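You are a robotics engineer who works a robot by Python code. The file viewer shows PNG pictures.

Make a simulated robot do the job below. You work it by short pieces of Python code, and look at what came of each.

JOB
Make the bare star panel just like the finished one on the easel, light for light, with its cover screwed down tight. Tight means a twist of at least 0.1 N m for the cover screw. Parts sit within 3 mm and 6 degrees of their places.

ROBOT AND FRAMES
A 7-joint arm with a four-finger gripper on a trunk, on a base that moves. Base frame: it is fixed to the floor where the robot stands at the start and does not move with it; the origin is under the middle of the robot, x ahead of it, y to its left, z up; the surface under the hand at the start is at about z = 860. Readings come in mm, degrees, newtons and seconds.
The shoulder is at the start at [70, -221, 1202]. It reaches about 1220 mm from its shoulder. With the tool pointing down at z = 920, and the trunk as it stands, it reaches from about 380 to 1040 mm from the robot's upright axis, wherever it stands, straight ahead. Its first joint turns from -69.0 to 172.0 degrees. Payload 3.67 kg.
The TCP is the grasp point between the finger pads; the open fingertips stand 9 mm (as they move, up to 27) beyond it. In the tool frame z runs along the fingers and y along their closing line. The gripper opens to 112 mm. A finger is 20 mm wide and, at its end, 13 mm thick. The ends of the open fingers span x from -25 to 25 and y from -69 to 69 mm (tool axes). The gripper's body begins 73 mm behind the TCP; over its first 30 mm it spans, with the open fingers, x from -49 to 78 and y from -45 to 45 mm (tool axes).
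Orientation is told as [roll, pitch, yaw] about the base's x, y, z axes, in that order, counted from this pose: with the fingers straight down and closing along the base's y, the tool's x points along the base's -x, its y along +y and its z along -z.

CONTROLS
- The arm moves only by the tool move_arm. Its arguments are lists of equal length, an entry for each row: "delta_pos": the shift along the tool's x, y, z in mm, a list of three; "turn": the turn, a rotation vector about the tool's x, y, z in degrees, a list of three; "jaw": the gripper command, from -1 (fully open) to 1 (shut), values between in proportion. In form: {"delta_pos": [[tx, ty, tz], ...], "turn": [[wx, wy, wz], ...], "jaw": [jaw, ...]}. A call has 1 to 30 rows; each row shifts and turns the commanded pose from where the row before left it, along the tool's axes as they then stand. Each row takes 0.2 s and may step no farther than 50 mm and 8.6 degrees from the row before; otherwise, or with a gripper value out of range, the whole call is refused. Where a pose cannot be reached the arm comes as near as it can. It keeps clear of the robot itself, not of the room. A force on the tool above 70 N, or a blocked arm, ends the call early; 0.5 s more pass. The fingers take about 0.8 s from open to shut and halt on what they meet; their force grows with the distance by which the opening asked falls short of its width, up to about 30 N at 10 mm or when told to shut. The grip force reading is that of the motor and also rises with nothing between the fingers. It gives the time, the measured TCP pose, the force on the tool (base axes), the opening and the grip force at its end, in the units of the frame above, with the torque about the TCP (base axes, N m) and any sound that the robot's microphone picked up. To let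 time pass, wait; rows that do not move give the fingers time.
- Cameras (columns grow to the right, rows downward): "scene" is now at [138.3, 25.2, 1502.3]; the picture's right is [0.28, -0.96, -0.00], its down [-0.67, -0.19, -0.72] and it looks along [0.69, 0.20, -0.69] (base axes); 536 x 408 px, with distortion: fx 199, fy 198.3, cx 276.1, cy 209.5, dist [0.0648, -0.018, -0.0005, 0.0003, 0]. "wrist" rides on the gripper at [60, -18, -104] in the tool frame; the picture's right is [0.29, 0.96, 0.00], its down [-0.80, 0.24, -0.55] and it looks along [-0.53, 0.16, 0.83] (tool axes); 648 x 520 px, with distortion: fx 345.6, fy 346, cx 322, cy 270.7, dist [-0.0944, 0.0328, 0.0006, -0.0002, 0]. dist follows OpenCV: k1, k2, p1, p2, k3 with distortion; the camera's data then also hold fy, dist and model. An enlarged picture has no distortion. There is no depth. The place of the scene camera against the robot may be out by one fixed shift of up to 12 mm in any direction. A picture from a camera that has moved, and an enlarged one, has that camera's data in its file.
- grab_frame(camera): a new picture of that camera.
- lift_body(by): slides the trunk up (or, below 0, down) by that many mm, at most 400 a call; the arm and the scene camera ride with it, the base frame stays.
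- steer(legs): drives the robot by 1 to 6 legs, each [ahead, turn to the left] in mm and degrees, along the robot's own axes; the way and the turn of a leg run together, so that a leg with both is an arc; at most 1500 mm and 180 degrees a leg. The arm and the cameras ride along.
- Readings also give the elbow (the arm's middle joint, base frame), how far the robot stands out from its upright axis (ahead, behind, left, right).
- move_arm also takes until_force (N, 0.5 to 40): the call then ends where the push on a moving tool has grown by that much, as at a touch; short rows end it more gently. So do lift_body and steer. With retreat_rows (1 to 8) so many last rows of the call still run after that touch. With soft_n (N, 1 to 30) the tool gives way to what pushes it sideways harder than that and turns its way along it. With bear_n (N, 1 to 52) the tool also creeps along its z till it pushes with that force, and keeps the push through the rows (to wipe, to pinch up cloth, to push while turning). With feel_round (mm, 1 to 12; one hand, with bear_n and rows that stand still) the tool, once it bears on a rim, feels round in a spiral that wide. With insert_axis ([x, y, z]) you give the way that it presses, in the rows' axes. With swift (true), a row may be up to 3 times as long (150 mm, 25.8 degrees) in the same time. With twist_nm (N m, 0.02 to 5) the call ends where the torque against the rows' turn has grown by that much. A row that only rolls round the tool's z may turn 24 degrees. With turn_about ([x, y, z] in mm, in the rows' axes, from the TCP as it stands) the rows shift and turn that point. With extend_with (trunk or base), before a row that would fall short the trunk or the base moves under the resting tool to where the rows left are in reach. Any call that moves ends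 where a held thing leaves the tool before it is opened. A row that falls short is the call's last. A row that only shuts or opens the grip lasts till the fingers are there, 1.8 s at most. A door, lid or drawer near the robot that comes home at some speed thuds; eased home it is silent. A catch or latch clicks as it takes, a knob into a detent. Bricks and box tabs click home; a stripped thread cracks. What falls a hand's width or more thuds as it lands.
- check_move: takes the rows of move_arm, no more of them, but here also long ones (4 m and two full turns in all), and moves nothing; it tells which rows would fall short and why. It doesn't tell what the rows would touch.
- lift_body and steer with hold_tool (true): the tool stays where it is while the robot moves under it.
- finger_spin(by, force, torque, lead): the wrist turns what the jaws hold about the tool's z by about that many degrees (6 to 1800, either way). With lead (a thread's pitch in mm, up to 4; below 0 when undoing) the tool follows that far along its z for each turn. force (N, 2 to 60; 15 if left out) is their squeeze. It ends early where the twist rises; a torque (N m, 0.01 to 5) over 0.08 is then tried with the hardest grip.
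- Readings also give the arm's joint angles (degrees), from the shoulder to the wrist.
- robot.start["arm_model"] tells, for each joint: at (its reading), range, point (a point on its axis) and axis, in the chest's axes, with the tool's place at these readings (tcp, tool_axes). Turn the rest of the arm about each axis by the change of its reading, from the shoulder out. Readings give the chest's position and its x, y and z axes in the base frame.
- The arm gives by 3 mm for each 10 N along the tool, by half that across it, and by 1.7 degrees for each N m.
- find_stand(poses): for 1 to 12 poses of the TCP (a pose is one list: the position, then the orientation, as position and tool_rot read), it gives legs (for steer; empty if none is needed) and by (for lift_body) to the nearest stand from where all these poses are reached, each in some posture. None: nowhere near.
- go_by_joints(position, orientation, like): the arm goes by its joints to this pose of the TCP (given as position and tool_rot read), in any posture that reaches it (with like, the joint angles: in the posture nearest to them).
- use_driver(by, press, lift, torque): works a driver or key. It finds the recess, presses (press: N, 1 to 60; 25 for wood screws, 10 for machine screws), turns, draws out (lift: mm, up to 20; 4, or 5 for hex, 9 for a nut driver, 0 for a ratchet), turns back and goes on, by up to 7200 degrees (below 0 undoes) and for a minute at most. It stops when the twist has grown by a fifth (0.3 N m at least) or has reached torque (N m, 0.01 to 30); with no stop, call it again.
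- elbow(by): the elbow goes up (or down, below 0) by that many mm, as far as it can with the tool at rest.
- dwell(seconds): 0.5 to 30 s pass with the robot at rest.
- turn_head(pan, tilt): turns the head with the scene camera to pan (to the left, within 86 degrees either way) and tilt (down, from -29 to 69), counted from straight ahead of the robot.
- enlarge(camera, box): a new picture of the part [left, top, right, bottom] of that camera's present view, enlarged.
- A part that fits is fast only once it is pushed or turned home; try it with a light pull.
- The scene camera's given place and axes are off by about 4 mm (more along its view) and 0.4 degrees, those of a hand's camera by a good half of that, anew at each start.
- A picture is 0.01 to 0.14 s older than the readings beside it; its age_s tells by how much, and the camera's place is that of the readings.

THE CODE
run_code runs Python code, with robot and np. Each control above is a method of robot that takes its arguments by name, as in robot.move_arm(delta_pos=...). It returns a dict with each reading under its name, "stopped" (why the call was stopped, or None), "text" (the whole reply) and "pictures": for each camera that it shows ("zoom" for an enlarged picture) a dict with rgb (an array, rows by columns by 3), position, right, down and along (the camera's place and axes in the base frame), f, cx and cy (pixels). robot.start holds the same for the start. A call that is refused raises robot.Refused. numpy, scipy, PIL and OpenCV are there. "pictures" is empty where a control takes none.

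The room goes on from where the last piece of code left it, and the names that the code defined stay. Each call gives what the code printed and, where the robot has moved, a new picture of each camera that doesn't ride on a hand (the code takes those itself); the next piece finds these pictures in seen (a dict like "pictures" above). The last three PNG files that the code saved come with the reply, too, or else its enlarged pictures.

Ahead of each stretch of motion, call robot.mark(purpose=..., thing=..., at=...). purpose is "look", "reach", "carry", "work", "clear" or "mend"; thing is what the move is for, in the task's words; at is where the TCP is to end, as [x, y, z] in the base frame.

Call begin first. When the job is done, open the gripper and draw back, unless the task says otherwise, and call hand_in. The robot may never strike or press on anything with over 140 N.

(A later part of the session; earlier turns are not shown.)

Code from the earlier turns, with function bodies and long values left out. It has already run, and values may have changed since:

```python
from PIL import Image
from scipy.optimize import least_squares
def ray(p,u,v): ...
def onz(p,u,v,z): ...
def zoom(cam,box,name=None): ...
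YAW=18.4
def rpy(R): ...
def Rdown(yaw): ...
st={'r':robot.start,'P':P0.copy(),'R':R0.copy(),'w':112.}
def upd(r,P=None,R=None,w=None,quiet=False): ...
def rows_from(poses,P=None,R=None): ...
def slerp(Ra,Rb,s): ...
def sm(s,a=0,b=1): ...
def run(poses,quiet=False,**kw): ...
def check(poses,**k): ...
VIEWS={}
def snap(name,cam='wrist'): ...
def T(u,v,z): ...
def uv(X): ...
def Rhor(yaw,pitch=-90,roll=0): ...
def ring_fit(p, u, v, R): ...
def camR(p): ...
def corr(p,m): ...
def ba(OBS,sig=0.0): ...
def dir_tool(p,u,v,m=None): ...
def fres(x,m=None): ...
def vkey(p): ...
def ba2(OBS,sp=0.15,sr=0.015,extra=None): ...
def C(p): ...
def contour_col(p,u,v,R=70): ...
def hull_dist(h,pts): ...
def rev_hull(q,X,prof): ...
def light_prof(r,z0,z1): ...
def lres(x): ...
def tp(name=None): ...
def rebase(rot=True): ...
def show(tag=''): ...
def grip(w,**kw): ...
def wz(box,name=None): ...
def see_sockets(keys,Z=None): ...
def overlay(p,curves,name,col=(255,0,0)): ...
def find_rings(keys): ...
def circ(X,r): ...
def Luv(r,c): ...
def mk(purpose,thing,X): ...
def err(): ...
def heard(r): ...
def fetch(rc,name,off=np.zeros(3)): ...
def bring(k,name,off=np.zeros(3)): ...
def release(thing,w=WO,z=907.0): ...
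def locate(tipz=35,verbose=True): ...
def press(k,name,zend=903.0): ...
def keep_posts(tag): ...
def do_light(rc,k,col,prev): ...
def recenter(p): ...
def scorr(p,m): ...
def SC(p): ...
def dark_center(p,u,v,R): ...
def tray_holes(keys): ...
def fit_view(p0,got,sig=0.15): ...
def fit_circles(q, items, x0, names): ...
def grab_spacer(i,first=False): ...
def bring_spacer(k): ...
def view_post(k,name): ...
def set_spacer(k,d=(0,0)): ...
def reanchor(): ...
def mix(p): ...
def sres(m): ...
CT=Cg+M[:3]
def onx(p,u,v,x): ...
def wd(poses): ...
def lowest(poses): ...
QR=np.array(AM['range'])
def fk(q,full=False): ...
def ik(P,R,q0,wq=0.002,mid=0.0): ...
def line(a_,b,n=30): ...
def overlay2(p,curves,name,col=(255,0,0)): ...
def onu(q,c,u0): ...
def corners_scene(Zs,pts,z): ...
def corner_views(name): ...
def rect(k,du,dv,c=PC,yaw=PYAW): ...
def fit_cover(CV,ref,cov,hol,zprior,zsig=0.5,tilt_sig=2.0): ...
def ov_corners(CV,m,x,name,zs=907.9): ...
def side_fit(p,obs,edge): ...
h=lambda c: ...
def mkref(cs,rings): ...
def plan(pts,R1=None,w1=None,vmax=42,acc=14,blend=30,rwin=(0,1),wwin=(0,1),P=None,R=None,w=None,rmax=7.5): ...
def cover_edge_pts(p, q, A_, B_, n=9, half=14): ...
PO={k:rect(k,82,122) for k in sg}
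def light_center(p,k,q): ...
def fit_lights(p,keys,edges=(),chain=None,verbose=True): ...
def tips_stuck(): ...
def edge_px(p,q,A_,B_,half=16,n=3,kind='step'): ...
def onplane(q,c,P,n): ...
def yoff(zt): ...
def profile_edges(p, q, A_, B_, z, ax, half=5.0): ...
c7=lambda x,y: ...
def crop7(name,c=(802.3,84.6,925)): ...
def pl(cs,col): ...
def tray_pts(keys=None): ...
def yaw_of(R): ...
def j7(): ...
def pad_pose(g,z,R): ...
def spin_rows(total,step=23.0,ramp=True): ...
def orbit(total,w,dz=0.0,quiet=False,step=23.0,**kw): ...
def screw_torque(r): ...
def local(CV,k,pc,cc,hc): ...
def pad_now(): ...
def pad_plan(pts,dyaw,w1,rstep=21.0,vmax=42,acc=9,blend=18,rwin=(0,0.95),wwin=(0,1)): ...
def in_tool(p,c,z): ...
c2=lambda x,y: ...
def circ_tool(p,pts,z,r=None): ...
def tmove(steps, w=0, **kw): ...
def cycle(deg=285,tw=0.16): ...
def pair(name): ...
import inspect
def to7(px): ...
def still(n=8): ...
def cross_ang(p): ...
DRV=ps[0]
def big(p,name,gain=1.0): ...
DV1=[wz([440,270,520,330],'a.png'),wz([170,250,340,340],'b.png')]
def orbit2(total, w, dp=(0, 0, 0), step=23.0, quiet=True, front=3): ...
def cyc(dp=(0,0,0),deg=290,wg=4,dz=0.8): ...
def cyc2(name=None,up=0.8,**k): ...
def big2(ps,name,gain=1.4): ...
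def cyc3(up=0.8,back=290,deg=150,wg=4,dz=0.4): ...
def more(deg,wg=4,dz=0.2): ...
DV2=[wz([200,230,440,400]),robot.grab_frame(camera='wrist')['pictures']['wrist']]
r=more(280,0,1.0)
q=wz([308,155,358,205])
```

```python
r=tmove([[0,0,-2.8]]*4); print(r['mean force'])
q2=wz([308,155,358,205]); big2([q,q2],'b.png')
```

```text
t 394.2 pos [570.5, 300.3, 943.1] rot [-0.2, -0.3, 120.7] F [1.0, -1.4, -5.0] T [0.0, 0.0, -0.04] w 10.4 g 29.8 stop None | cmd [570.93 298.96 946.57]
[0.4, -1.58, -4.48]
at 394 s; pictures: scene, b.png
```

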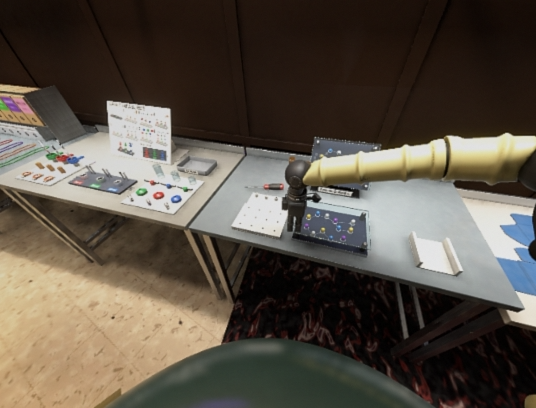

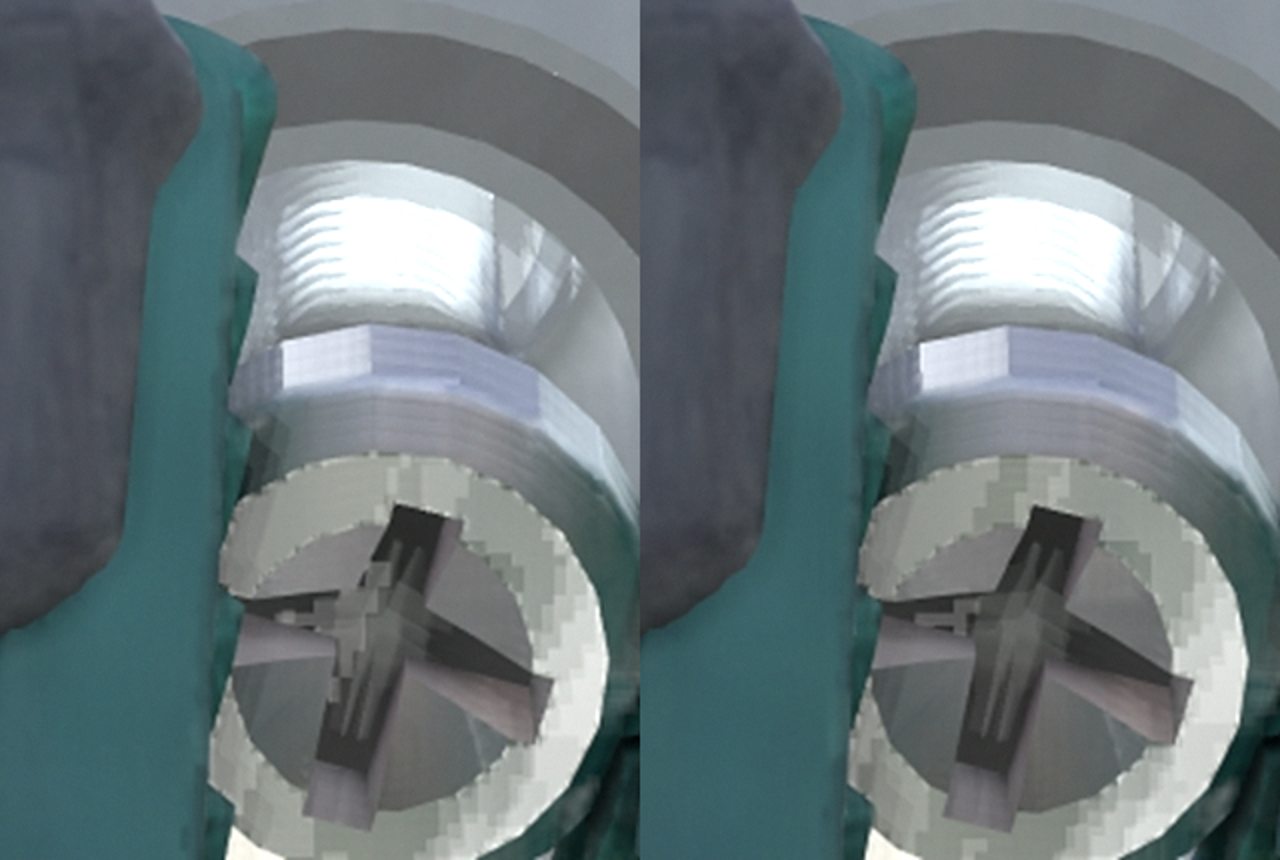

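```python
ims=[]
for i in range(4):
    r=cyc3(up=(-1.2 if i==0 else 0.8),back=290,deg=290,dz=0.8)
    ims.append(np.hstack([st[k_]['rgb'][160:440,190:450] for k_ in ('Vopen','Va','Vb')]))
    if r['stopped'] or abs(r['wrist_force'][2])>7: break
Image.fromarray(np.clip(np.vstack(ims).astype(float)*1.3,0,255).astype(np.uint8)).save('c.png')
```

```text
back: F [0.3, -0.1, -0.3] z 944.0 j7 -128.5 None
 grip: w 10.2 g 15.9 F [0.6, 0.6, 0.5]
 turn: yaw 120.6 z 943.3 F [0.2, 0.9, 0.2] T [-0.02, -0.04, 0.06] screw torque 0.05 w 10.2 [] None
 back: F [-0.3, 0.8, -0.1] z 945.4 j7 -128.8 None
 grip: w 10.7 g 15.1 F [0.8, 2.3, 0.4]
 turn: yaw 120.7 z 944.9 F [-0.1, 1.3, 0.1] T [-0.03, 0.0, 0.0] screw torque -0.009 w 10.4 [] None
 back: F [0.4, 0.5, -0.5] z 944.0 j7 -128.5 None
 grip: w 10.8 g 16.9 F [-0.1, 0.1, -0.5]
 turn: yaw 120.7 z 942.5 F [1.1, -0.8, 1.1] T [-0.01, -0.06, 0.01] screw torque 0.002 w 10.8 [] None
 back: F [0.0, -0.1, -0.2] z 942.9 j7 -128.7 None
 grip: w 10.5 g 15.7 F [-0.6, 0.9, 1.3]
 turn: yaw 120.7 z 942.1 F [0.3, 1.1, 0.2] T [-0.05, -0.01, 0.02] screw torque 0.007 w 10.9 [] None
at 428 s; pictures: scene, c.png
```

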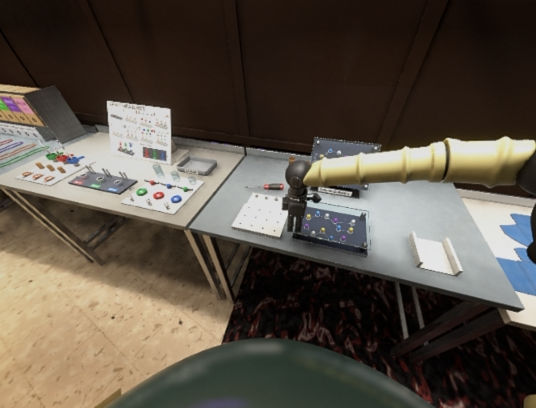

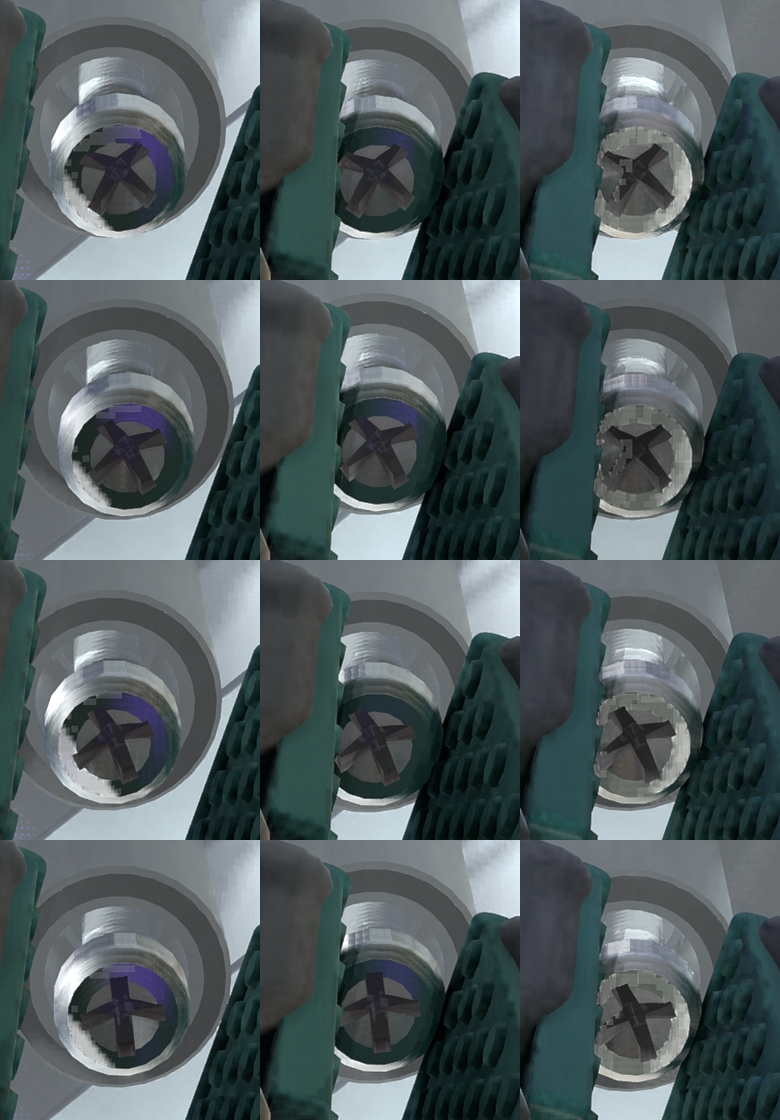

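```python
r=cyc3(up=0.3,back=230,deg=135,dz=0.3); pair('c.png')
```

```text
back: F [-1.6, -1.2, 4.4] z 943.5 j7 -69.1 None
 grip: w 10.8 g 16.1 F [-0.6, -0.9, 0.2]
 turn: yaw -144.3 z 943.5 F [0.6, -0.5, -0.3] T [-0.05, -0.03, -0.02] screw torque -0.008 w 10.8 [] None
at 434 s; pictures: scene, c.png
```

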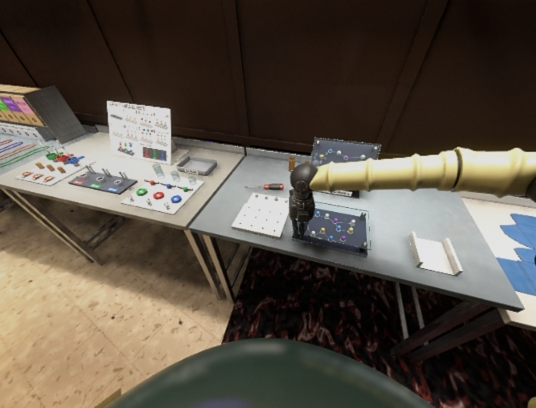

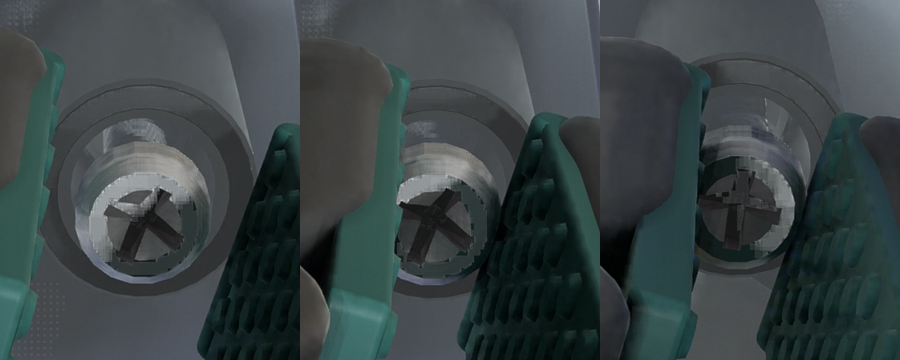

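```python
r=more(30,4,0.0); pair('c.png')
```

```text
turn: yaw -174.4 z 942.6 F [2.0, -0.7, 0.4] T [-0.04, -0.03, 0.03] screw torque 0.044 w 10.8 [] None
at 435 s; pictures: scene, c.png
```

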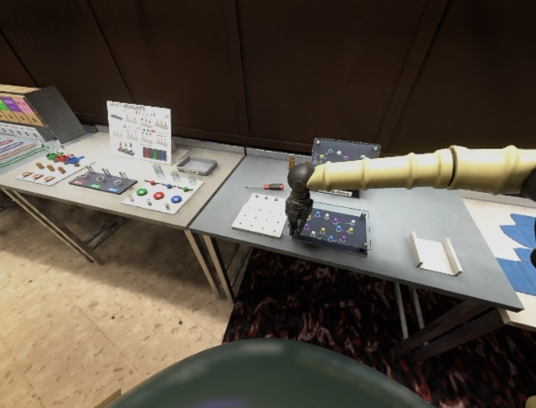

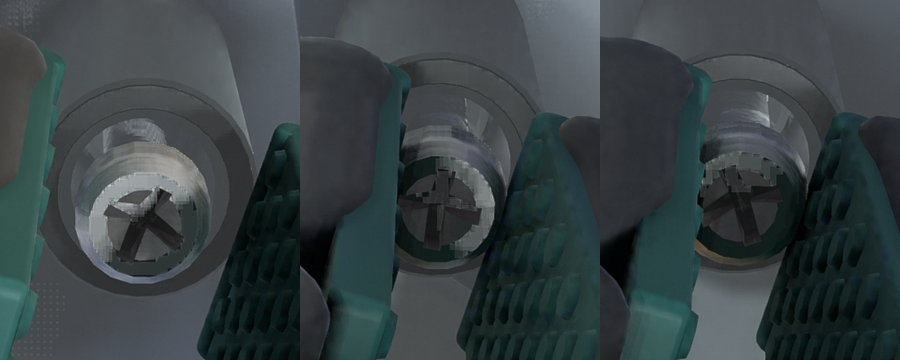

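```python
mk('clear','cover screw',st['P'])
r=grip(20)
NLV=wz([308,155,358,215]); big(NLV,'a.png',1.4)
print(st['P'],r['position'],NLV['P'])
OFFX=15.5
hole=PO['FL']; pp=uv(pad_now())
dy=(30-yaw_of(st['R']))%360; print(dy,pp)
ps=pad_plan([T(pp[0],pp[1],966),T(*hole,966),T(*hole,953)],dy,18,rwin=(0.05,0.97),blend=12); print(len(ps))
mk('reach','cover screw',pad_pose(hole,944,Rdown(30)))
r=run(ps,swift=True); print(r['joint angles'])
q=wz([308,148,358,205]); big(q,'b.png',1.4)
```

```text
t 435.7 pos [562.3, 284.3, 943.1] rot [-0.3, -0.2, -174.4] F [-0.3, -0.2, 2.0] T [0.01, -0.06, 0.0] w 19.6 g 0.0 stop None | cmd [563.55 284.26 944.46]
[563.55 284.26 944.46] [562.3, 284.3, 943.1] [562.3  285.62 941.34]
204.15717458715207 [639.6   88.48 944.44]
13
t 438.7 pos [747.1, 346.6, 951.1] rot [-0.4, 0.1, 30.2] F [0.3, 0.3, -0.7] T [0.02, -0.02, -0.03] w 18.1 g 0.1 stop None | cmd [748.17 346.11 953.  ]
[94.2, 14.6, 80.0, 80.0, 95.5, 82.2, -127.2]
at 439 s; pictures: scene, a.png, b.png
```

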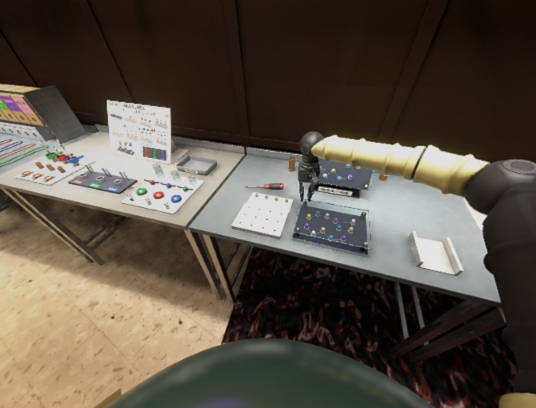

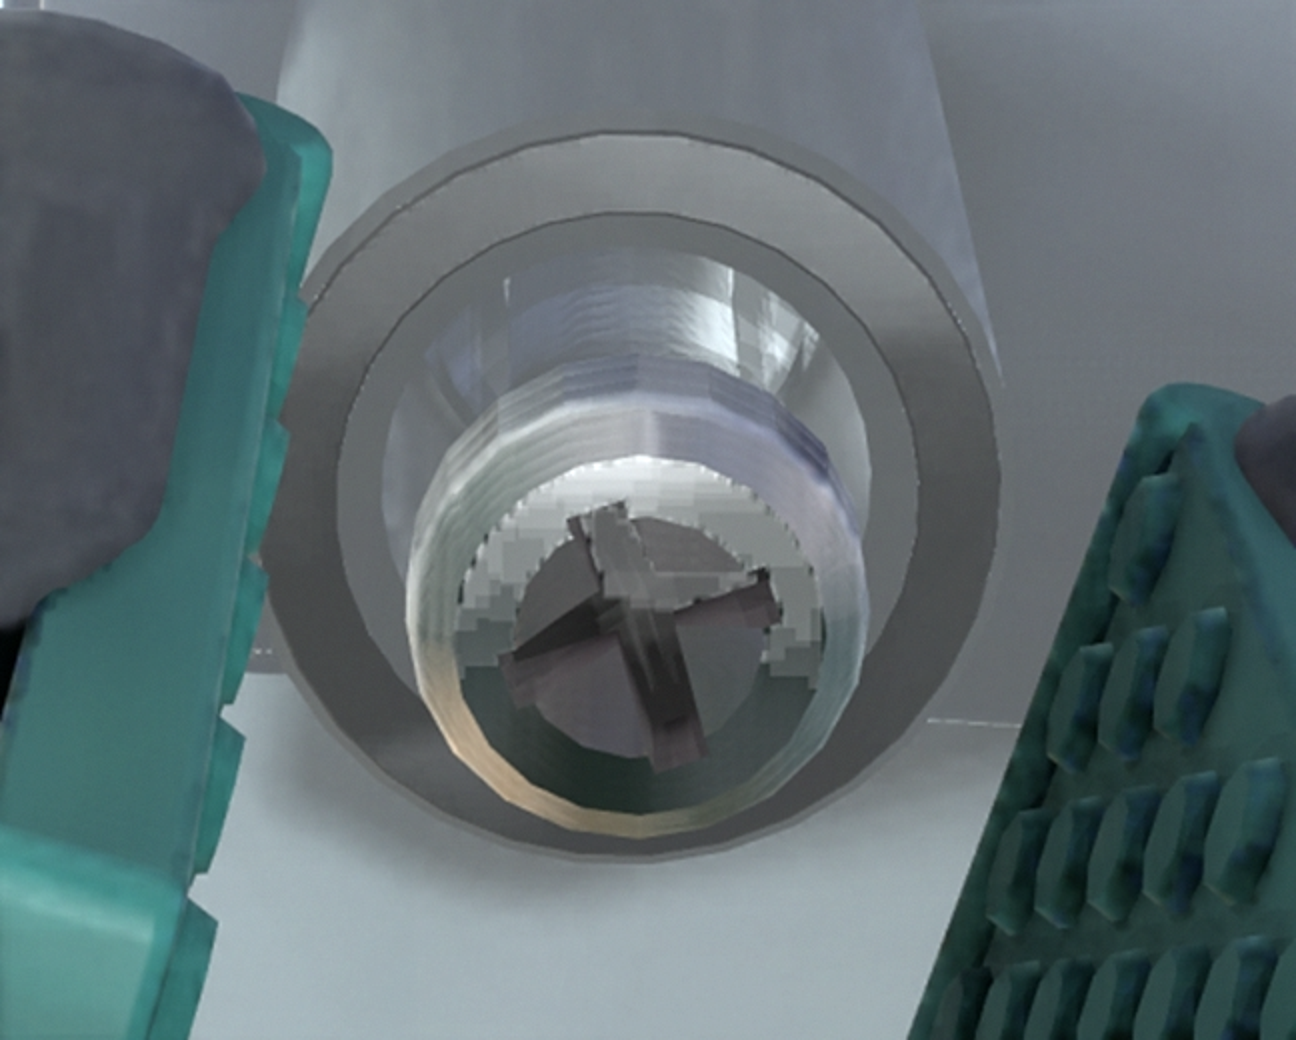

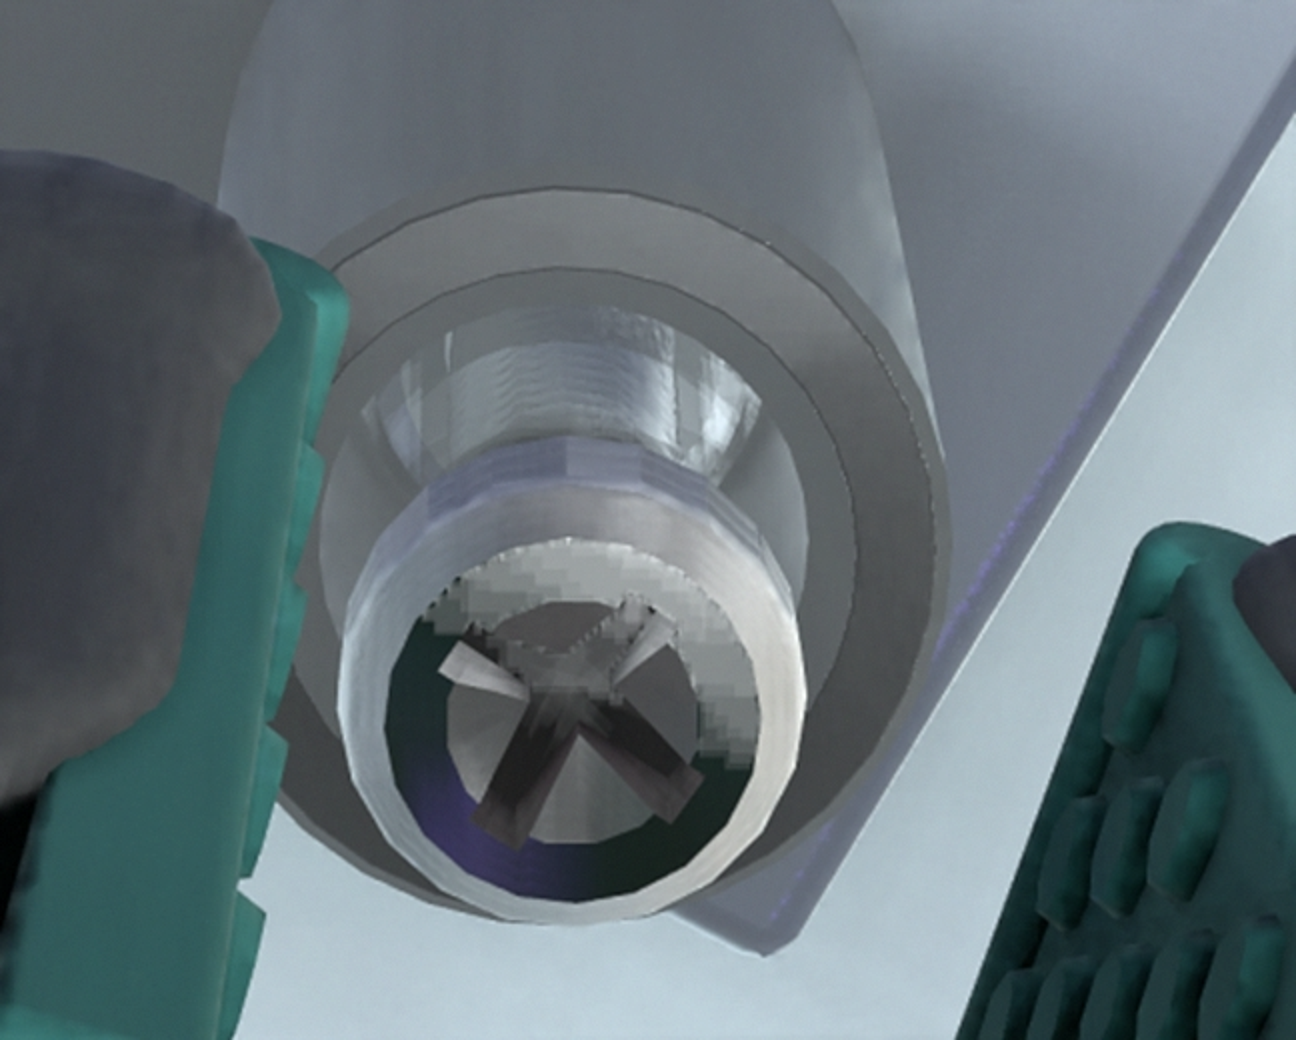

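```python
hd=in_tool(q,c2(573,720),28.6); print(hd)
sx,sy=hd[0]-OFFX,hd[1]
r=tmove([[sx,sy,2.5],[sx,sy,5],[sx,sy,6.6]],w=17)
mk('work','cover screw',st['P'])
st['Vopen']=wz([290,130,380,230])
ims=[]
if r['wrist_force'][2]<2.5:
    r=run([(st['P'],st['R'],w_) for w_ in (12,8,4)])
    if 9<r['gripper_width']<12:
        r=more(288,4,0.8); ims.append(np.hstack([st[k_]['rgb'][160:440,190:450] for k_ in ('Vopen','Va','Vb')]))
        r=cyc3(up=0.8,back=290,deg=290,dz=0.8); ims.append(np.hstack([st[k_]['rgb'][160:440,190:450] for k_ in ('Vopen','Va','Vb')]))
        Image.fromarray(np.clip(np.vstack(ims).astype(float)*1.3,0,255).astype(np.uint8)).save('c.png')
```

```text
[16.33 -1.47 28.6 ]
t 439.6 pos [746.2, 345.0, 943.5] rot [-0.4, 0.1, 30.1] F [0.1, 0.0, 0.1] T [0.03, -0.02, 0.01] w 17.1 g 0.1 stop None | cmd [748.19 344.43 946.4 ]
t 441.0 pos [746.6, 344.4, 944.4] rot [-0.2, 0.1, 30.1] F [-1.2, 0.7, 0.0] T [0.02, 0.03, -0.04] w 10.5 g 15.8 stop None | cmd [748.19 344.43 946.4 ]
 turn: yaw 102.0 z 943.7 F [2.2, -3.3, 1.5] T [-0.06, 0.01, 0.06] screw torque 0.037 w 10.5 [] None
 back: F [-0.6, 0.1, 0.0] z 944.4 j7 -129.2 None
 grip: w 11.0 g 15.7 F [-2.0, 0.0, -0.8]
 turn: yaw 102.0 z 942.6 F [1.4, 2.8, 0.9] T [0.07, 0.01, -0.01] screw torque -0.04 w 10.5 [] None
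at 452 s; pictures: scene, c.png
```

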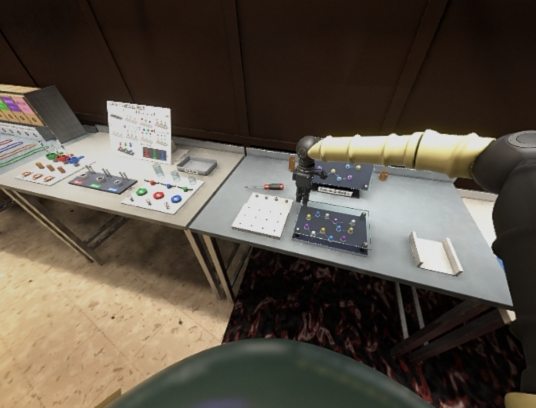

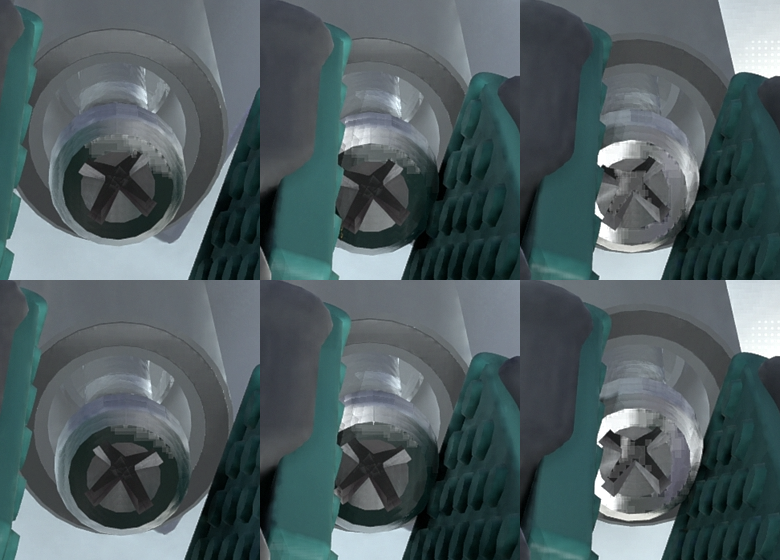

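```python
r=cyc3(up=0.7,back=290,deg=135,dz=0.35); pair('c.png')
```

```text
back: F [-0.1, -0.4, 0.0] z 943.1 j7 -129.4 None
 grip: w 10.9 g 18.3 F [-0.8, 0.2, -0.5]
 turn: yaw -102.9 z 943.1 F [1.8, 6.3, -0.7] T [0.14, -0.09, -0.01] screw torque -0.005 w 10.9 [] None
at 459 s; pictures: scene, c.png
```

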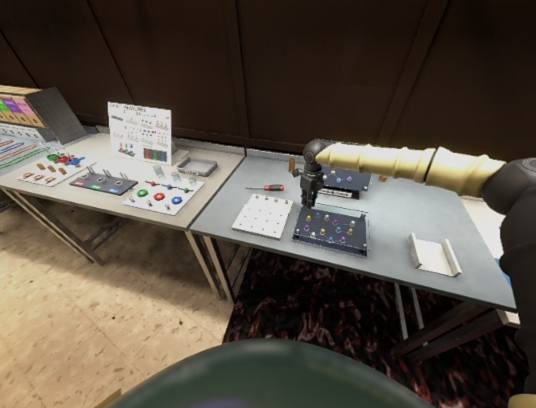

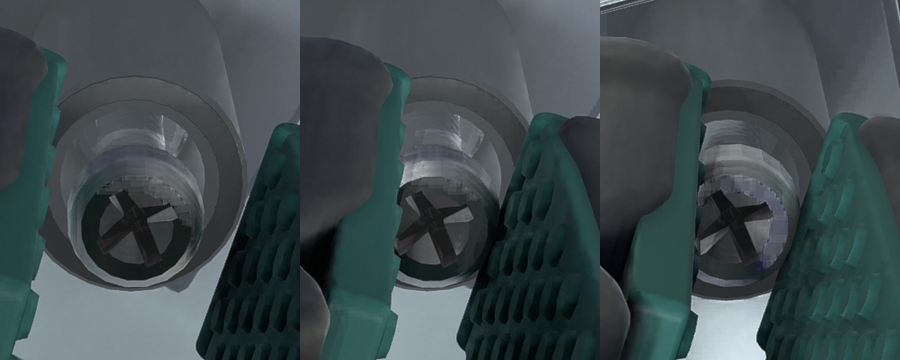

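```python
hd=in_tool(st['Vb'],(170+133,120+232),23); print(hd)
OFFX=float(hd[0])
st['Va']=st['Vb']
r=orbit2(135,4,(0.25,0.85,-0.35),front=0,quiet=False); st['Vb']=wz([290,130,380,230]); pair('c.png'); print(screw_torque(r),r['joint angles'])
```

```text
[14.57 -0.11 23.  ]
t 460.9 pos [725.7, 349.7, 941.5] rot [-0.2, 0.0, 122.2] F [-1.1, 3.4, 0.4] T [0.09, 0.06, 0.09] w 10.4 g 17.4 stop None | cmd [727.08 348.98 945.6 ]
0.07716016372175298 [99.5, 13.2, 71.0, 82.7, 101.5, 74.6, 142.4]
at 461 s; pictures: scene, c.png
```

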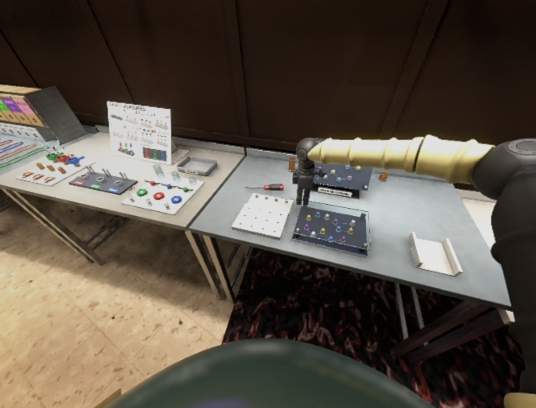

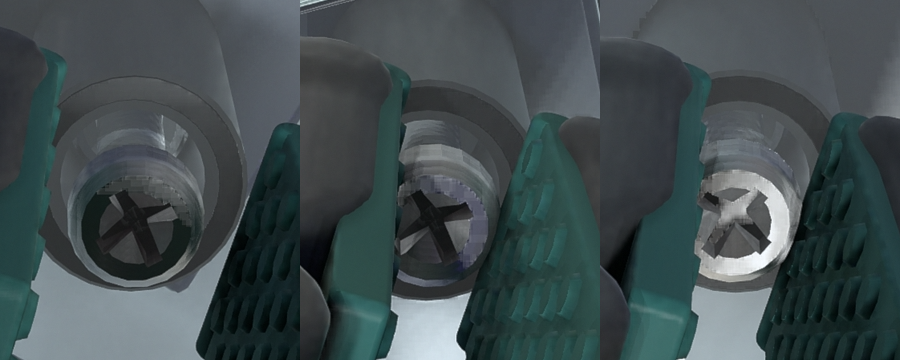

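```python
FLV=st['Vb']
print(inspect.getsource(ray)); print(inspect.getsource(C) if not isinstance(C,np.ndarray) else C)
def rr(p,c,scene=False):
    q_=SC(p) if scene else C(p); o,d=ray(q_,*c); return np.array(o),np.array(d)/np.linalg.norm(d)
def lldist(o,d,A,a):
    n=np.cross(d,a); return float((A-o)@n/np.linalg.norm(n))
def sparam(o,d,A,a):
    b=a@d; w=A-o; return float((b*(w@d)-(w@a))/(1-b*b))
obsT=[rr(DV1[0],(493,231)),rr(DRV,c2(129,429),True)]
shaft=[(rr(DV1[0],(130,190)),rr(DV1[0],(135,260))),(rr(DV1[0],(310,191)),rr(DV1[0],(310,260))),(rr(DRV,c2(480,411),True),rr(DRV,c2(480,433),True))]
hand=[(rr(DV2[2],(200,138)),rr(DV2[2],(200,370))),(rr(DV2[2],(390,144)),rr(DV2[2],(390,371))),(rr(DRV,c2(790,354),True),rr(DRV,c2(790,486),True)),(rr(DRV,c2(700,358),True),rr(DRV,c2(700,487),True))]
def model(x):
    A=T(*x[:3]); a=T(x[0]+np.cos(x[4])*np.sin(x[3]),x[1]-np.cos(x[4])*np.cos(x[3]),x[2]+np.sin(x[4]))-A; return A,a
def res(x):
    A,a=model(x); out=[]
    for o,d in obsT: out+=list(np.cross(A-o,d))
    for e1,e2 in shaft+hand: out.append((lldist(*e1,A,a)+lldist(*e2,A,a))/2)
    return out
s=least_squares(res,[890,420,865,0.2,0.05]); A,a=model(s.x); print(s.x[:3],np.degrees(s.x[3:]),np.round(s.fun,2))
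for e1,e2 in shaft+hand: print('s',round(sparam(*e1,A,a),1),'dia',round(abs(lldist(*e1,A,a)-lldist(*e2,A,a)),1),'axis',uv(A+a*sparam(*e1,A,a)))
for nm,o in (('rear w',rr(DV2[2],(55,255))),('rear s',rr(DRV,c2(876,412),True)),('front s',rr(DRV,c2(499,422),True)),('black start',rr(DRV,c2(590,375),True)),('black end',rr(DRV,c2(812,355),True))): print(nm,round(sparam(*o,A,a),1))
for x_,y1,y2 in ((535,371,474),(585,374,470),(620,367,476),(660,360,483),(740,356,487),(835,353,482)):
    e1,e2=rr(DRV,c2(x_,y1),True),rr(DRV,c2(x_,y2),True); print('s',round(sparam(*e1,A,a),1),'dia',round(abs(lldist(*e1,A,a)-lldist(*e2,A,a)),1))
```

```text
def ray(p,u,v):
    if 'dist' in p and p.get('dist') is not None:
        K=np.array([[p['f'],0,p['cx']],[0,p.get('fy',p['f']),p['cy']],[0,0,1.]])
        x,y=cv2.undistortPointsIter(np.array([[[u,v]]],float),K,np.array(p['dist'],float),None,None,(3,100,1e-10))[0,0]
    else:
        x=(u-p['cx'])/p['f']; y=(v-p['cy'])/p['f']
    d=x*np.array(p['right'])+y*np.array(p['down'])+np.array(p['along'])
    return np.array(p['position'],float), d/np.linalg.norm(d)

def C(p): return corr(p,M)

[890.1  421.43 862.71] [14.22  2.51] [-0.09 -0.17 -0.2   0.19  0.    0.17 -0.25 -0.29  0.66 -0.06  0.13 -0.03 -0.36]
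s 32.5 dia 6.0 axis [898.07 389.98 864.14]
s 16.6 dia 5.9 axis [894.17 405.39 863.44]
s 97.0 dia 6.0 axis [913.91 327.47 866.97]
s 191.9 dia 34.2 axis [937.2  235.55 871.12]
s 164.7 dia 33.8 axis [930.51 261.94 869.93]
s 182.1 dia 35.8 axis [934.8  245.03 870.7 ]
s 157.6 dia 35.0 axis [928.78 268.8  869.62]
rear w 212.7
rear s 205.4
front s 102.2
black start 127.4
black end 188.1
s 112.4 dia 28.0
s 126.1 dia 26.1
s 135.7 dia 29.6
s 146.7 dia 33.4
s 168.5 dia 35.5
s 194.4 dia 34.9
at 461 s; pictures: none, as the robot has not moved
```

```python
def res2(x):
    A,a=model(x); return res(x)+[(x[2]-863.0)*2,((A+a*155)[2]-877.3)*2]
s=least_squares(res2,s.x); A,a=model(s.x); print(s.x[:3],np.degrees(s.x[3:]),np.round(s.fun,2)); DA,Da=A,a
for e1,e2 in hand: print('s',round(sparam(*e1,A,a),1),'dia',round(abs(lldist(*e1,A,a)-lldist(*e2,A,a)),1),'axis',uv(A+a*sparam(*e1,A,a)))
p=DV2[1]
for c in ((260,367),(300,375),(340,383),(380,390)):
    d=dir_tool(p,*c); print(c,'palm edge angle',np.degrees(np.arctan2(-d[0],d[2])).round(1),'y at 280mm',(CT+d*280)[1].round(1))
def Rtilt(phi,th):
    f=np.radians(phi+YAW); t=np.radians(th)
    z=np.array([np.sin(t)*np.cos(f),np.sin(t)*np.sin(f),-np.cos(t)]); x=np.array([np.cos(t)*np.cos(f),np.cos(t)*np.sin(f),np.sin(t)])
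    return np.c_[x,np.cross(z,x),z]
BETA=64; dT=np.array([-np.sin(np.radians(BETA)),0,np.cos(np.radians(BETA))]); TIP=np.array([19.8,0,15.0])+dT*186
print('tip',TIP,np.degrees(np.arctan2(CT[0]-TIP[0],TIP[2]-CT[2])))
q0=np.array(st['r']['joint angles']); print(QR.T)
for k in ('FL','FR','NR','NL'):
    print(k); qq=np.array([100,20,70,90,95,60,0.])
    for phi in (60,90,120,140,30,0,-30,-50):
        if phi==30: qq=q60
        R_=Rtilt(phi,BETA); P_=T(*PO[k],917)-R_@TIP
        qq,e=ik(P_,R_,qq,mid=0.5); 
        if phi==60: q60=qq
        pts=fk(qq,True)[2]
        print('  ',phi,qq.round(0),round(e,2),'elbow',uv(pts[3]).round(0),'wrist',uv(pts[5]).round(0))
```

```text
[889.84 421.11 863.01] [11.76  5.13] [-0.04 -0.23 -0.24  0.24  0.08  0.3   0.02 -0.11 -0.4   1.57  1.54 -1.96 -2.04  0.03 -0.84]
s 186.4 dia 32.3 axis [927.67 239.39 879.69]
s 161.1 dia 32.2 axis [922.55 264.01 877.43]
s 182.9 dia 35.4 axis [926.97 242.77 879.38]
s 158.5 dia 34.6 axis [922.01 266.58 877.19]
(260, 367) palm edge angle 49.9 y at 280mm -3.9
(300, 375) palm edge angle 49.9 y at 280mm 27.6
(340, 383) palm edge angle 49.9 y at 280mm 58.5
(380, 390) palm edge angle 49.8 y at 280mm 87.9
tip [-147.38    0.     96.54] 45.89721817739927
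[[ -66.  -23. -147.    2. -164. -115. -172.]
 [ 170.  147.  147.  144.  164.  115.  172.]]
FL
   60 [ 99.  40.  77. 110.  70.  19.  27.] 0.0 elbow [ 485. -530. 1263.] wrist [ 693. -102. 1189.]
   90 [ 78.  36. 106.  93. 124.  49. -49.] 0.0 elbow [ 501. -500. 1121.] wrist [ 804. -132. 1189.]
   120 [ 79.  25. 108.  72. 138.  82. -75.] 0.0 elbow [ 549. -408. 1121.] wrist [ 915. -102. 1189.]
   140 [ 83.  15. 102.  55. 143. 102. -90.] 0.0 elbow [ 578. -325. 1154.] wrist [ 974.  -53. 1189.]
   30 [ 98.  35.  79. 118.  29.  53.  81.] 0.0 elbow [ 514. -488. 1259.] wrist [ 612.  -21. 1189.]
   0 [109.  19.  68. 115.  35.  81. 109.] 0.0 elbow [ 549. -362. 1354.] wrist [ 583.   89. 1189.]
   -30 [120.   1.  56. 102.  62.  92. 131.] 0.0 elbow [ 531. -197. 1448.] wrist [ 612.  200. 1189.]
   -50 [122.  -9.  51.  90.  81.  97. 137.] 0.0 elbow [ 516. -115. 1454.] wrist [ 662.  259. 1189.]
FR
   60 [ 88.  63.  91. 110. 115.  28. -30.] 0.0 elbow [ 336. -669. 1197.] wrist [ 694. -347. 1189.]
   90 [ 77.  54. 107.  91. 138.  62. -66.] 0.0 elbow [ 394. -623. 1140.] wrist [ 805. -376. 1189.]
   120 [ 81.  42. 104.  71. 145.  94. -86.] 0.0 elbow [ 477. -542. 1150.] wrist [ 915. -346. 1189.]
   140 [  87.   33.   94.   59.  149.  112. -101.] 0.0 elbow [ 526. -472. 1185.] wrist [ 974. -297. 1189.]
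   30 [146.  16.   5. 123. 140. -36.   2.] 0.0 elbow [ 381. -363. 1599.] wrist [ 613. -266. 1189.]
   0 [148. -23.  -8. 126. 164. -42.  36.] 15.52 elbow [ 357.  -23. 1594.] wrist [ 590. -174. 1200.]
   -30 [152. -23.  -4. 118. 164. -10.  55.] 73.29 elbow [ 329.  -21. 1612.] wrist [ 635. -126. 1256.]
   -50 [133.   6.  34. 109.  75.  82. 142.] 0.0 elbow [ 470. -254. 1539.] wrist [ 662.   15. 1189.]
NR
   60 [101.  76.  75. 132. 102.  22. -13.] 0.0 elbow [ 226. -718. 1228.] wrist [ 530. -347. 1189.]
   90 [ 80.  70. 100. 116. 141.  51. -64.] 0.0 elbow [ 281. -696. 1176.] wrist [ 641. -376. 1189.]
   120 [ 79.  58. 102. 101. 148.  81. -81.] 0.0 elbow [ 372. -642. 1157.] wrist [ 751. -347. 1189.]
   140 [ 85.  50.  95.  93. 151.  97. -92.] 0.0 elbow [ 432. -595. 1177.] wrist [ 810. -297. 1189.]
   30 [ 99.  72.  78. 144.  31.  45.  68.] 0.0 elbow [ 258. -706. 1228.] wrist [ 449. -266. 1189.]
   0 [ 51.  45. 131. 144.  19. 102.  64.] 20.75 elbow [ 385. -570.  981.] wrist [ 442. -145. 1201.]
   -30 [128.  26.  49. 139.  53.  99. 141.] 0.0 elbow [ 461. -424. 1485.] wrist [ 449.  -44. 1189.]
   -50 [137.   9.  41. 130.  77.  92. 155.] 0.0 elbow [ 444. -283. 1564.] wrist [ 498.   14. 1189.]
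NL
   60 [ 94.  47.  84. 132.  44.  32.  52.] 0.0 elbow [ 451. -576. 1227.] wrist [ 529. -103. 1189.]
   90 [ 80.  46. 100. 118. 115.  37. -33.] 0.0 elbow [ 450. -572. 1146.] wrist [ 640. -132. 1189.]
   120 [ 75.  36. 108. 101. 136.  67. -65.] 0.0 elbow [ 496. -503. 1106.] wrist [ 751. -103. 1189.]
   140 [ 78.  29. 105.  90. 143.  86. -78.] 0.0 elbow [ 534. -442. 1120.] wrist [ 810.  -53. 1189.]
   30 [100.  35.  77. 138.  25.  69.  92.] 0.0 elbow [ 510. -491. 1278.] wrist [ 448.  -22. 1189.]
   0 [119.  13.  64. 133.  42.  92. 127.] 0.0 elbow [ 528. -307. 1439.] wrist [ 419.   89. 1189.]
   -30 [129.  -4.  58. 120.  74.  96. 147.] 0.0 elbow [ 484. -153. 1515.] wrist [ 448.  200. 1189.]
   -50 [131. -11.  54. 109.  92.  99. 153.] 0.0 elbow [ 465.  -90. 1520.] wrist [ 498.  258. 1189.]
at 461 s; pictures: none, as the robot has not moved
```

```python
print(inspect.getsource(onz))
p=VIEWS['w0']; 
S0=robot.start['pictures']['scene']
ps=zoom('scene',[275,130,395,215],'a.png'); 
Rp=Rtilt(281.8,BETA-84.9); Pp=DA-Rp@TIP; print(uv(Pp),rpy(Rp))
for nm,X in (('corner',(25,0,29)),('cam',(60,-18,-104)),('body1',(78,-45,-73)),('body2',(78,-45,-130)),('body3',(78,45,-73))): print(nm,uv(Pp+Rp@np.array(X)).round(0))
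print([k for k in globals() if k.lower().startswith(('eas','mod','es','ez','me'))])
```

```text
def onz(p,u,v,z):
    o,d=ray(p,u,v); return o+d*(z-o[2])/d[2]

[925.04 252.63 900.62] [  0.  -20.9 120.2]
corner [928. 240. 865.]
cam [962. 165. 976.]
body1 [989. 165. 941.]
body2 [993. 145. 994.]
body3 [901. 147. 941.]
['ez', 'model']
at 461 s; pictures: a.png
```

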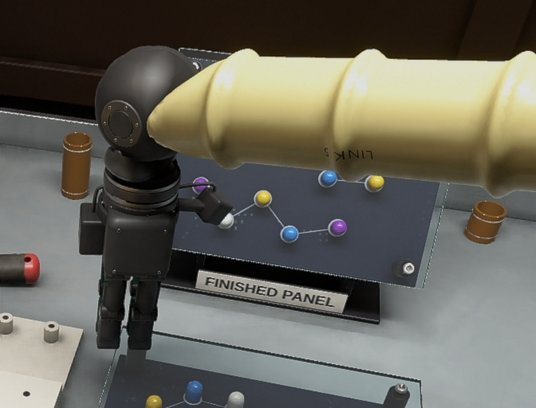

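```python
S=SC(ps)
for nm,c,z in (('base R front',(381,323),860),('label L',(194,297),868),('label R',(343,314),868),('bottle',(76,197),860)): print(nm,uv(onz(S,*c,z)).round(0))
for z in (890,900,910,920): print(z,'cover LR',uv(onz(S,424,288,z)).round(0))
for z in (1060,1080,1100): print(z,'cover TL',uv(onz(S,180,49,z)).round(0))
```

```text
base R front [ 966. -154.  860.]
label L [944.  47. 868.]
label R [ 960. -112.  868.]
bottle [1115.  220.  860.]
890 cover LR [1001. -191.  890.]
900 cover LR [ 986. -187.  900.]
910 cover LR [ 972. -183.  910.]
920 cover LR [ 958. -180.  920.]
1060 cover TL [1137.  116. 1060.]
1080 cover TL [1092.  112. 1080.]
1100 cover TL [1047.  108. 1100.]
at 461 s; pictures: none, as the robot has not moved
```

```python
mk('clear','cover screw',st['P'])
r=grip(20)
FLV=wz([308,155,358,215]); big(FLV,'b.png',1.4)
print(st['P'],r['position'],FLV['P'])
st['P'][2]=943.3
P0=st['P'].copy(); Ph=Pp-Rp[:,2]*48
ps=plan([P0+[0,0,45],Ph-Rp[:,2]*35,Ph],Rp,58,blend=35,rwin=(0.15,0.9),wwin=(0.2,0.8)); print(len(ps),check(ps))
mk('reach','screwdriver',Pp)
r=run(ps); print(r['joint angles'])
P,Rt=tp('w31'); print(uv(P),rpy(Rt),uv(Ph))
```

```text
t 462.2 pos [726.7, 348.3, 945.5] rot [-0.1, -0.1, 122.1] F [-0.1, 0.1, -0.8] T [-0.04, 0.01, -0.02] w 19.3 g 0.1 stop None | cmd [727.08 348.98 945.6 ]
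[727.08 348.98 945.6 ] [726.7, 348.3, 945.5] [726.88 349.36 945.12]
9 every row is in reach
t 464.7 pos [806.6, 516.3, 945.7] rot [-0.1, -20.9, 120.5] F [0.3, 0.5, 0.2] T [-0.02, 0.01, 0.0] w 58.2 g 0.0 stop None | cmd [806.62 516.91 945.47]
[89.3, -2.9, 81.9, 43.8, 113.2, 72.5, 120.6]
[928.22 236.94 943.87] [ -0.09 -20.98 120.5 ] [928.54 235.87 945.47]
at 465 s; pictures: scene, b.png, w31.png
```

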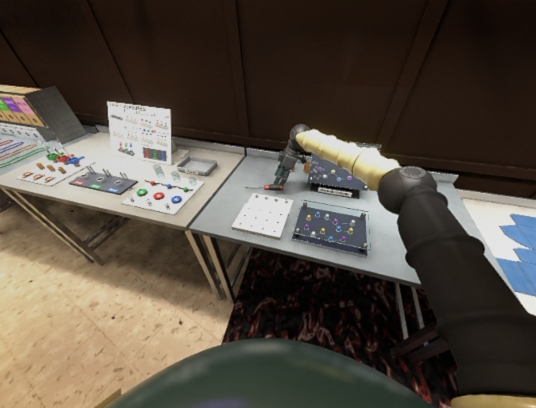

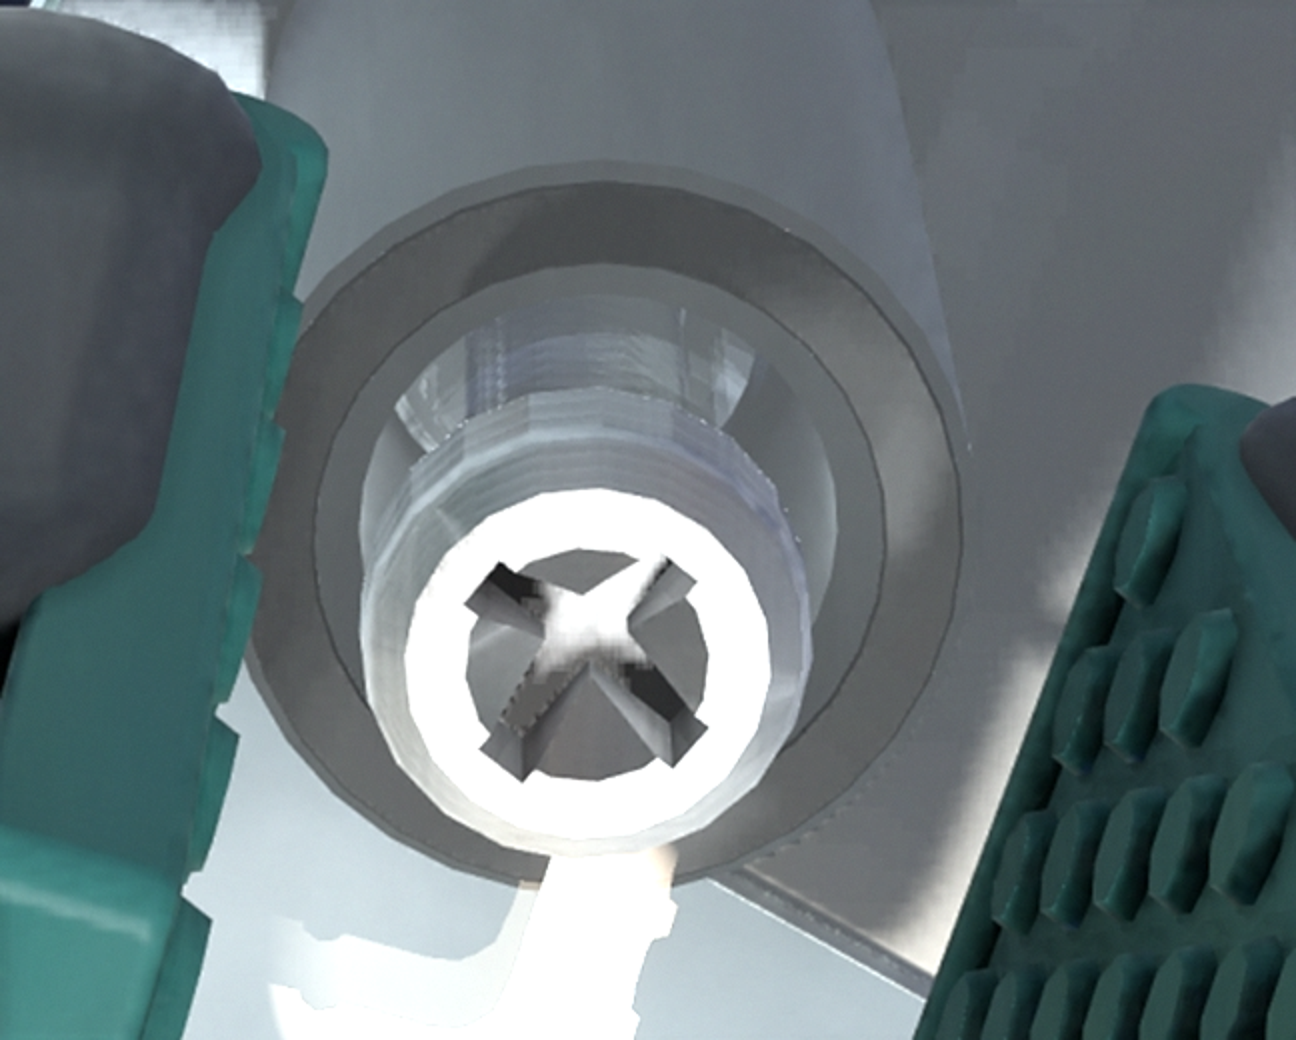

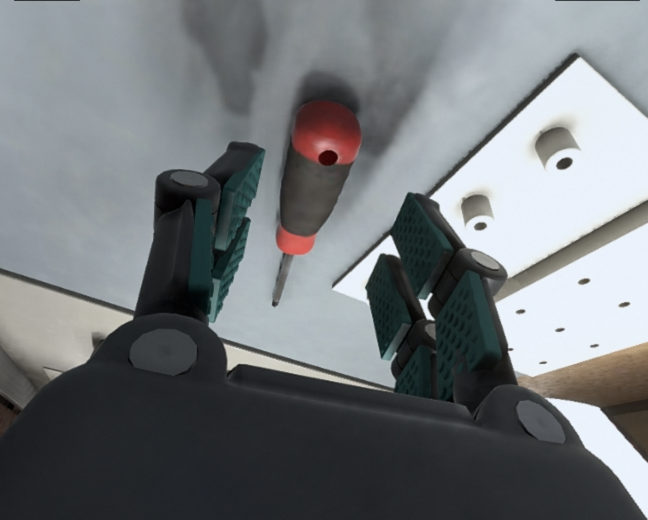

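```python
H1=wz([230,90,410,270],'a.png'); H2=wz([250,240,320,320],'b.png')
ps=[zoom('scene',[240,168,296,204]) for i in range(3)]
im=np.mean([p['rgb'].astype(float) for p in ps],0).astype(np.uint8)
Image.fromarray(im).resize((im.shape[1]*2,im.shape[0]*2),Image.BICUBIC).save('c.png'); H3=ps[0]
```

```text
at 465 s; pictures: a.png, b.png, c.png
```

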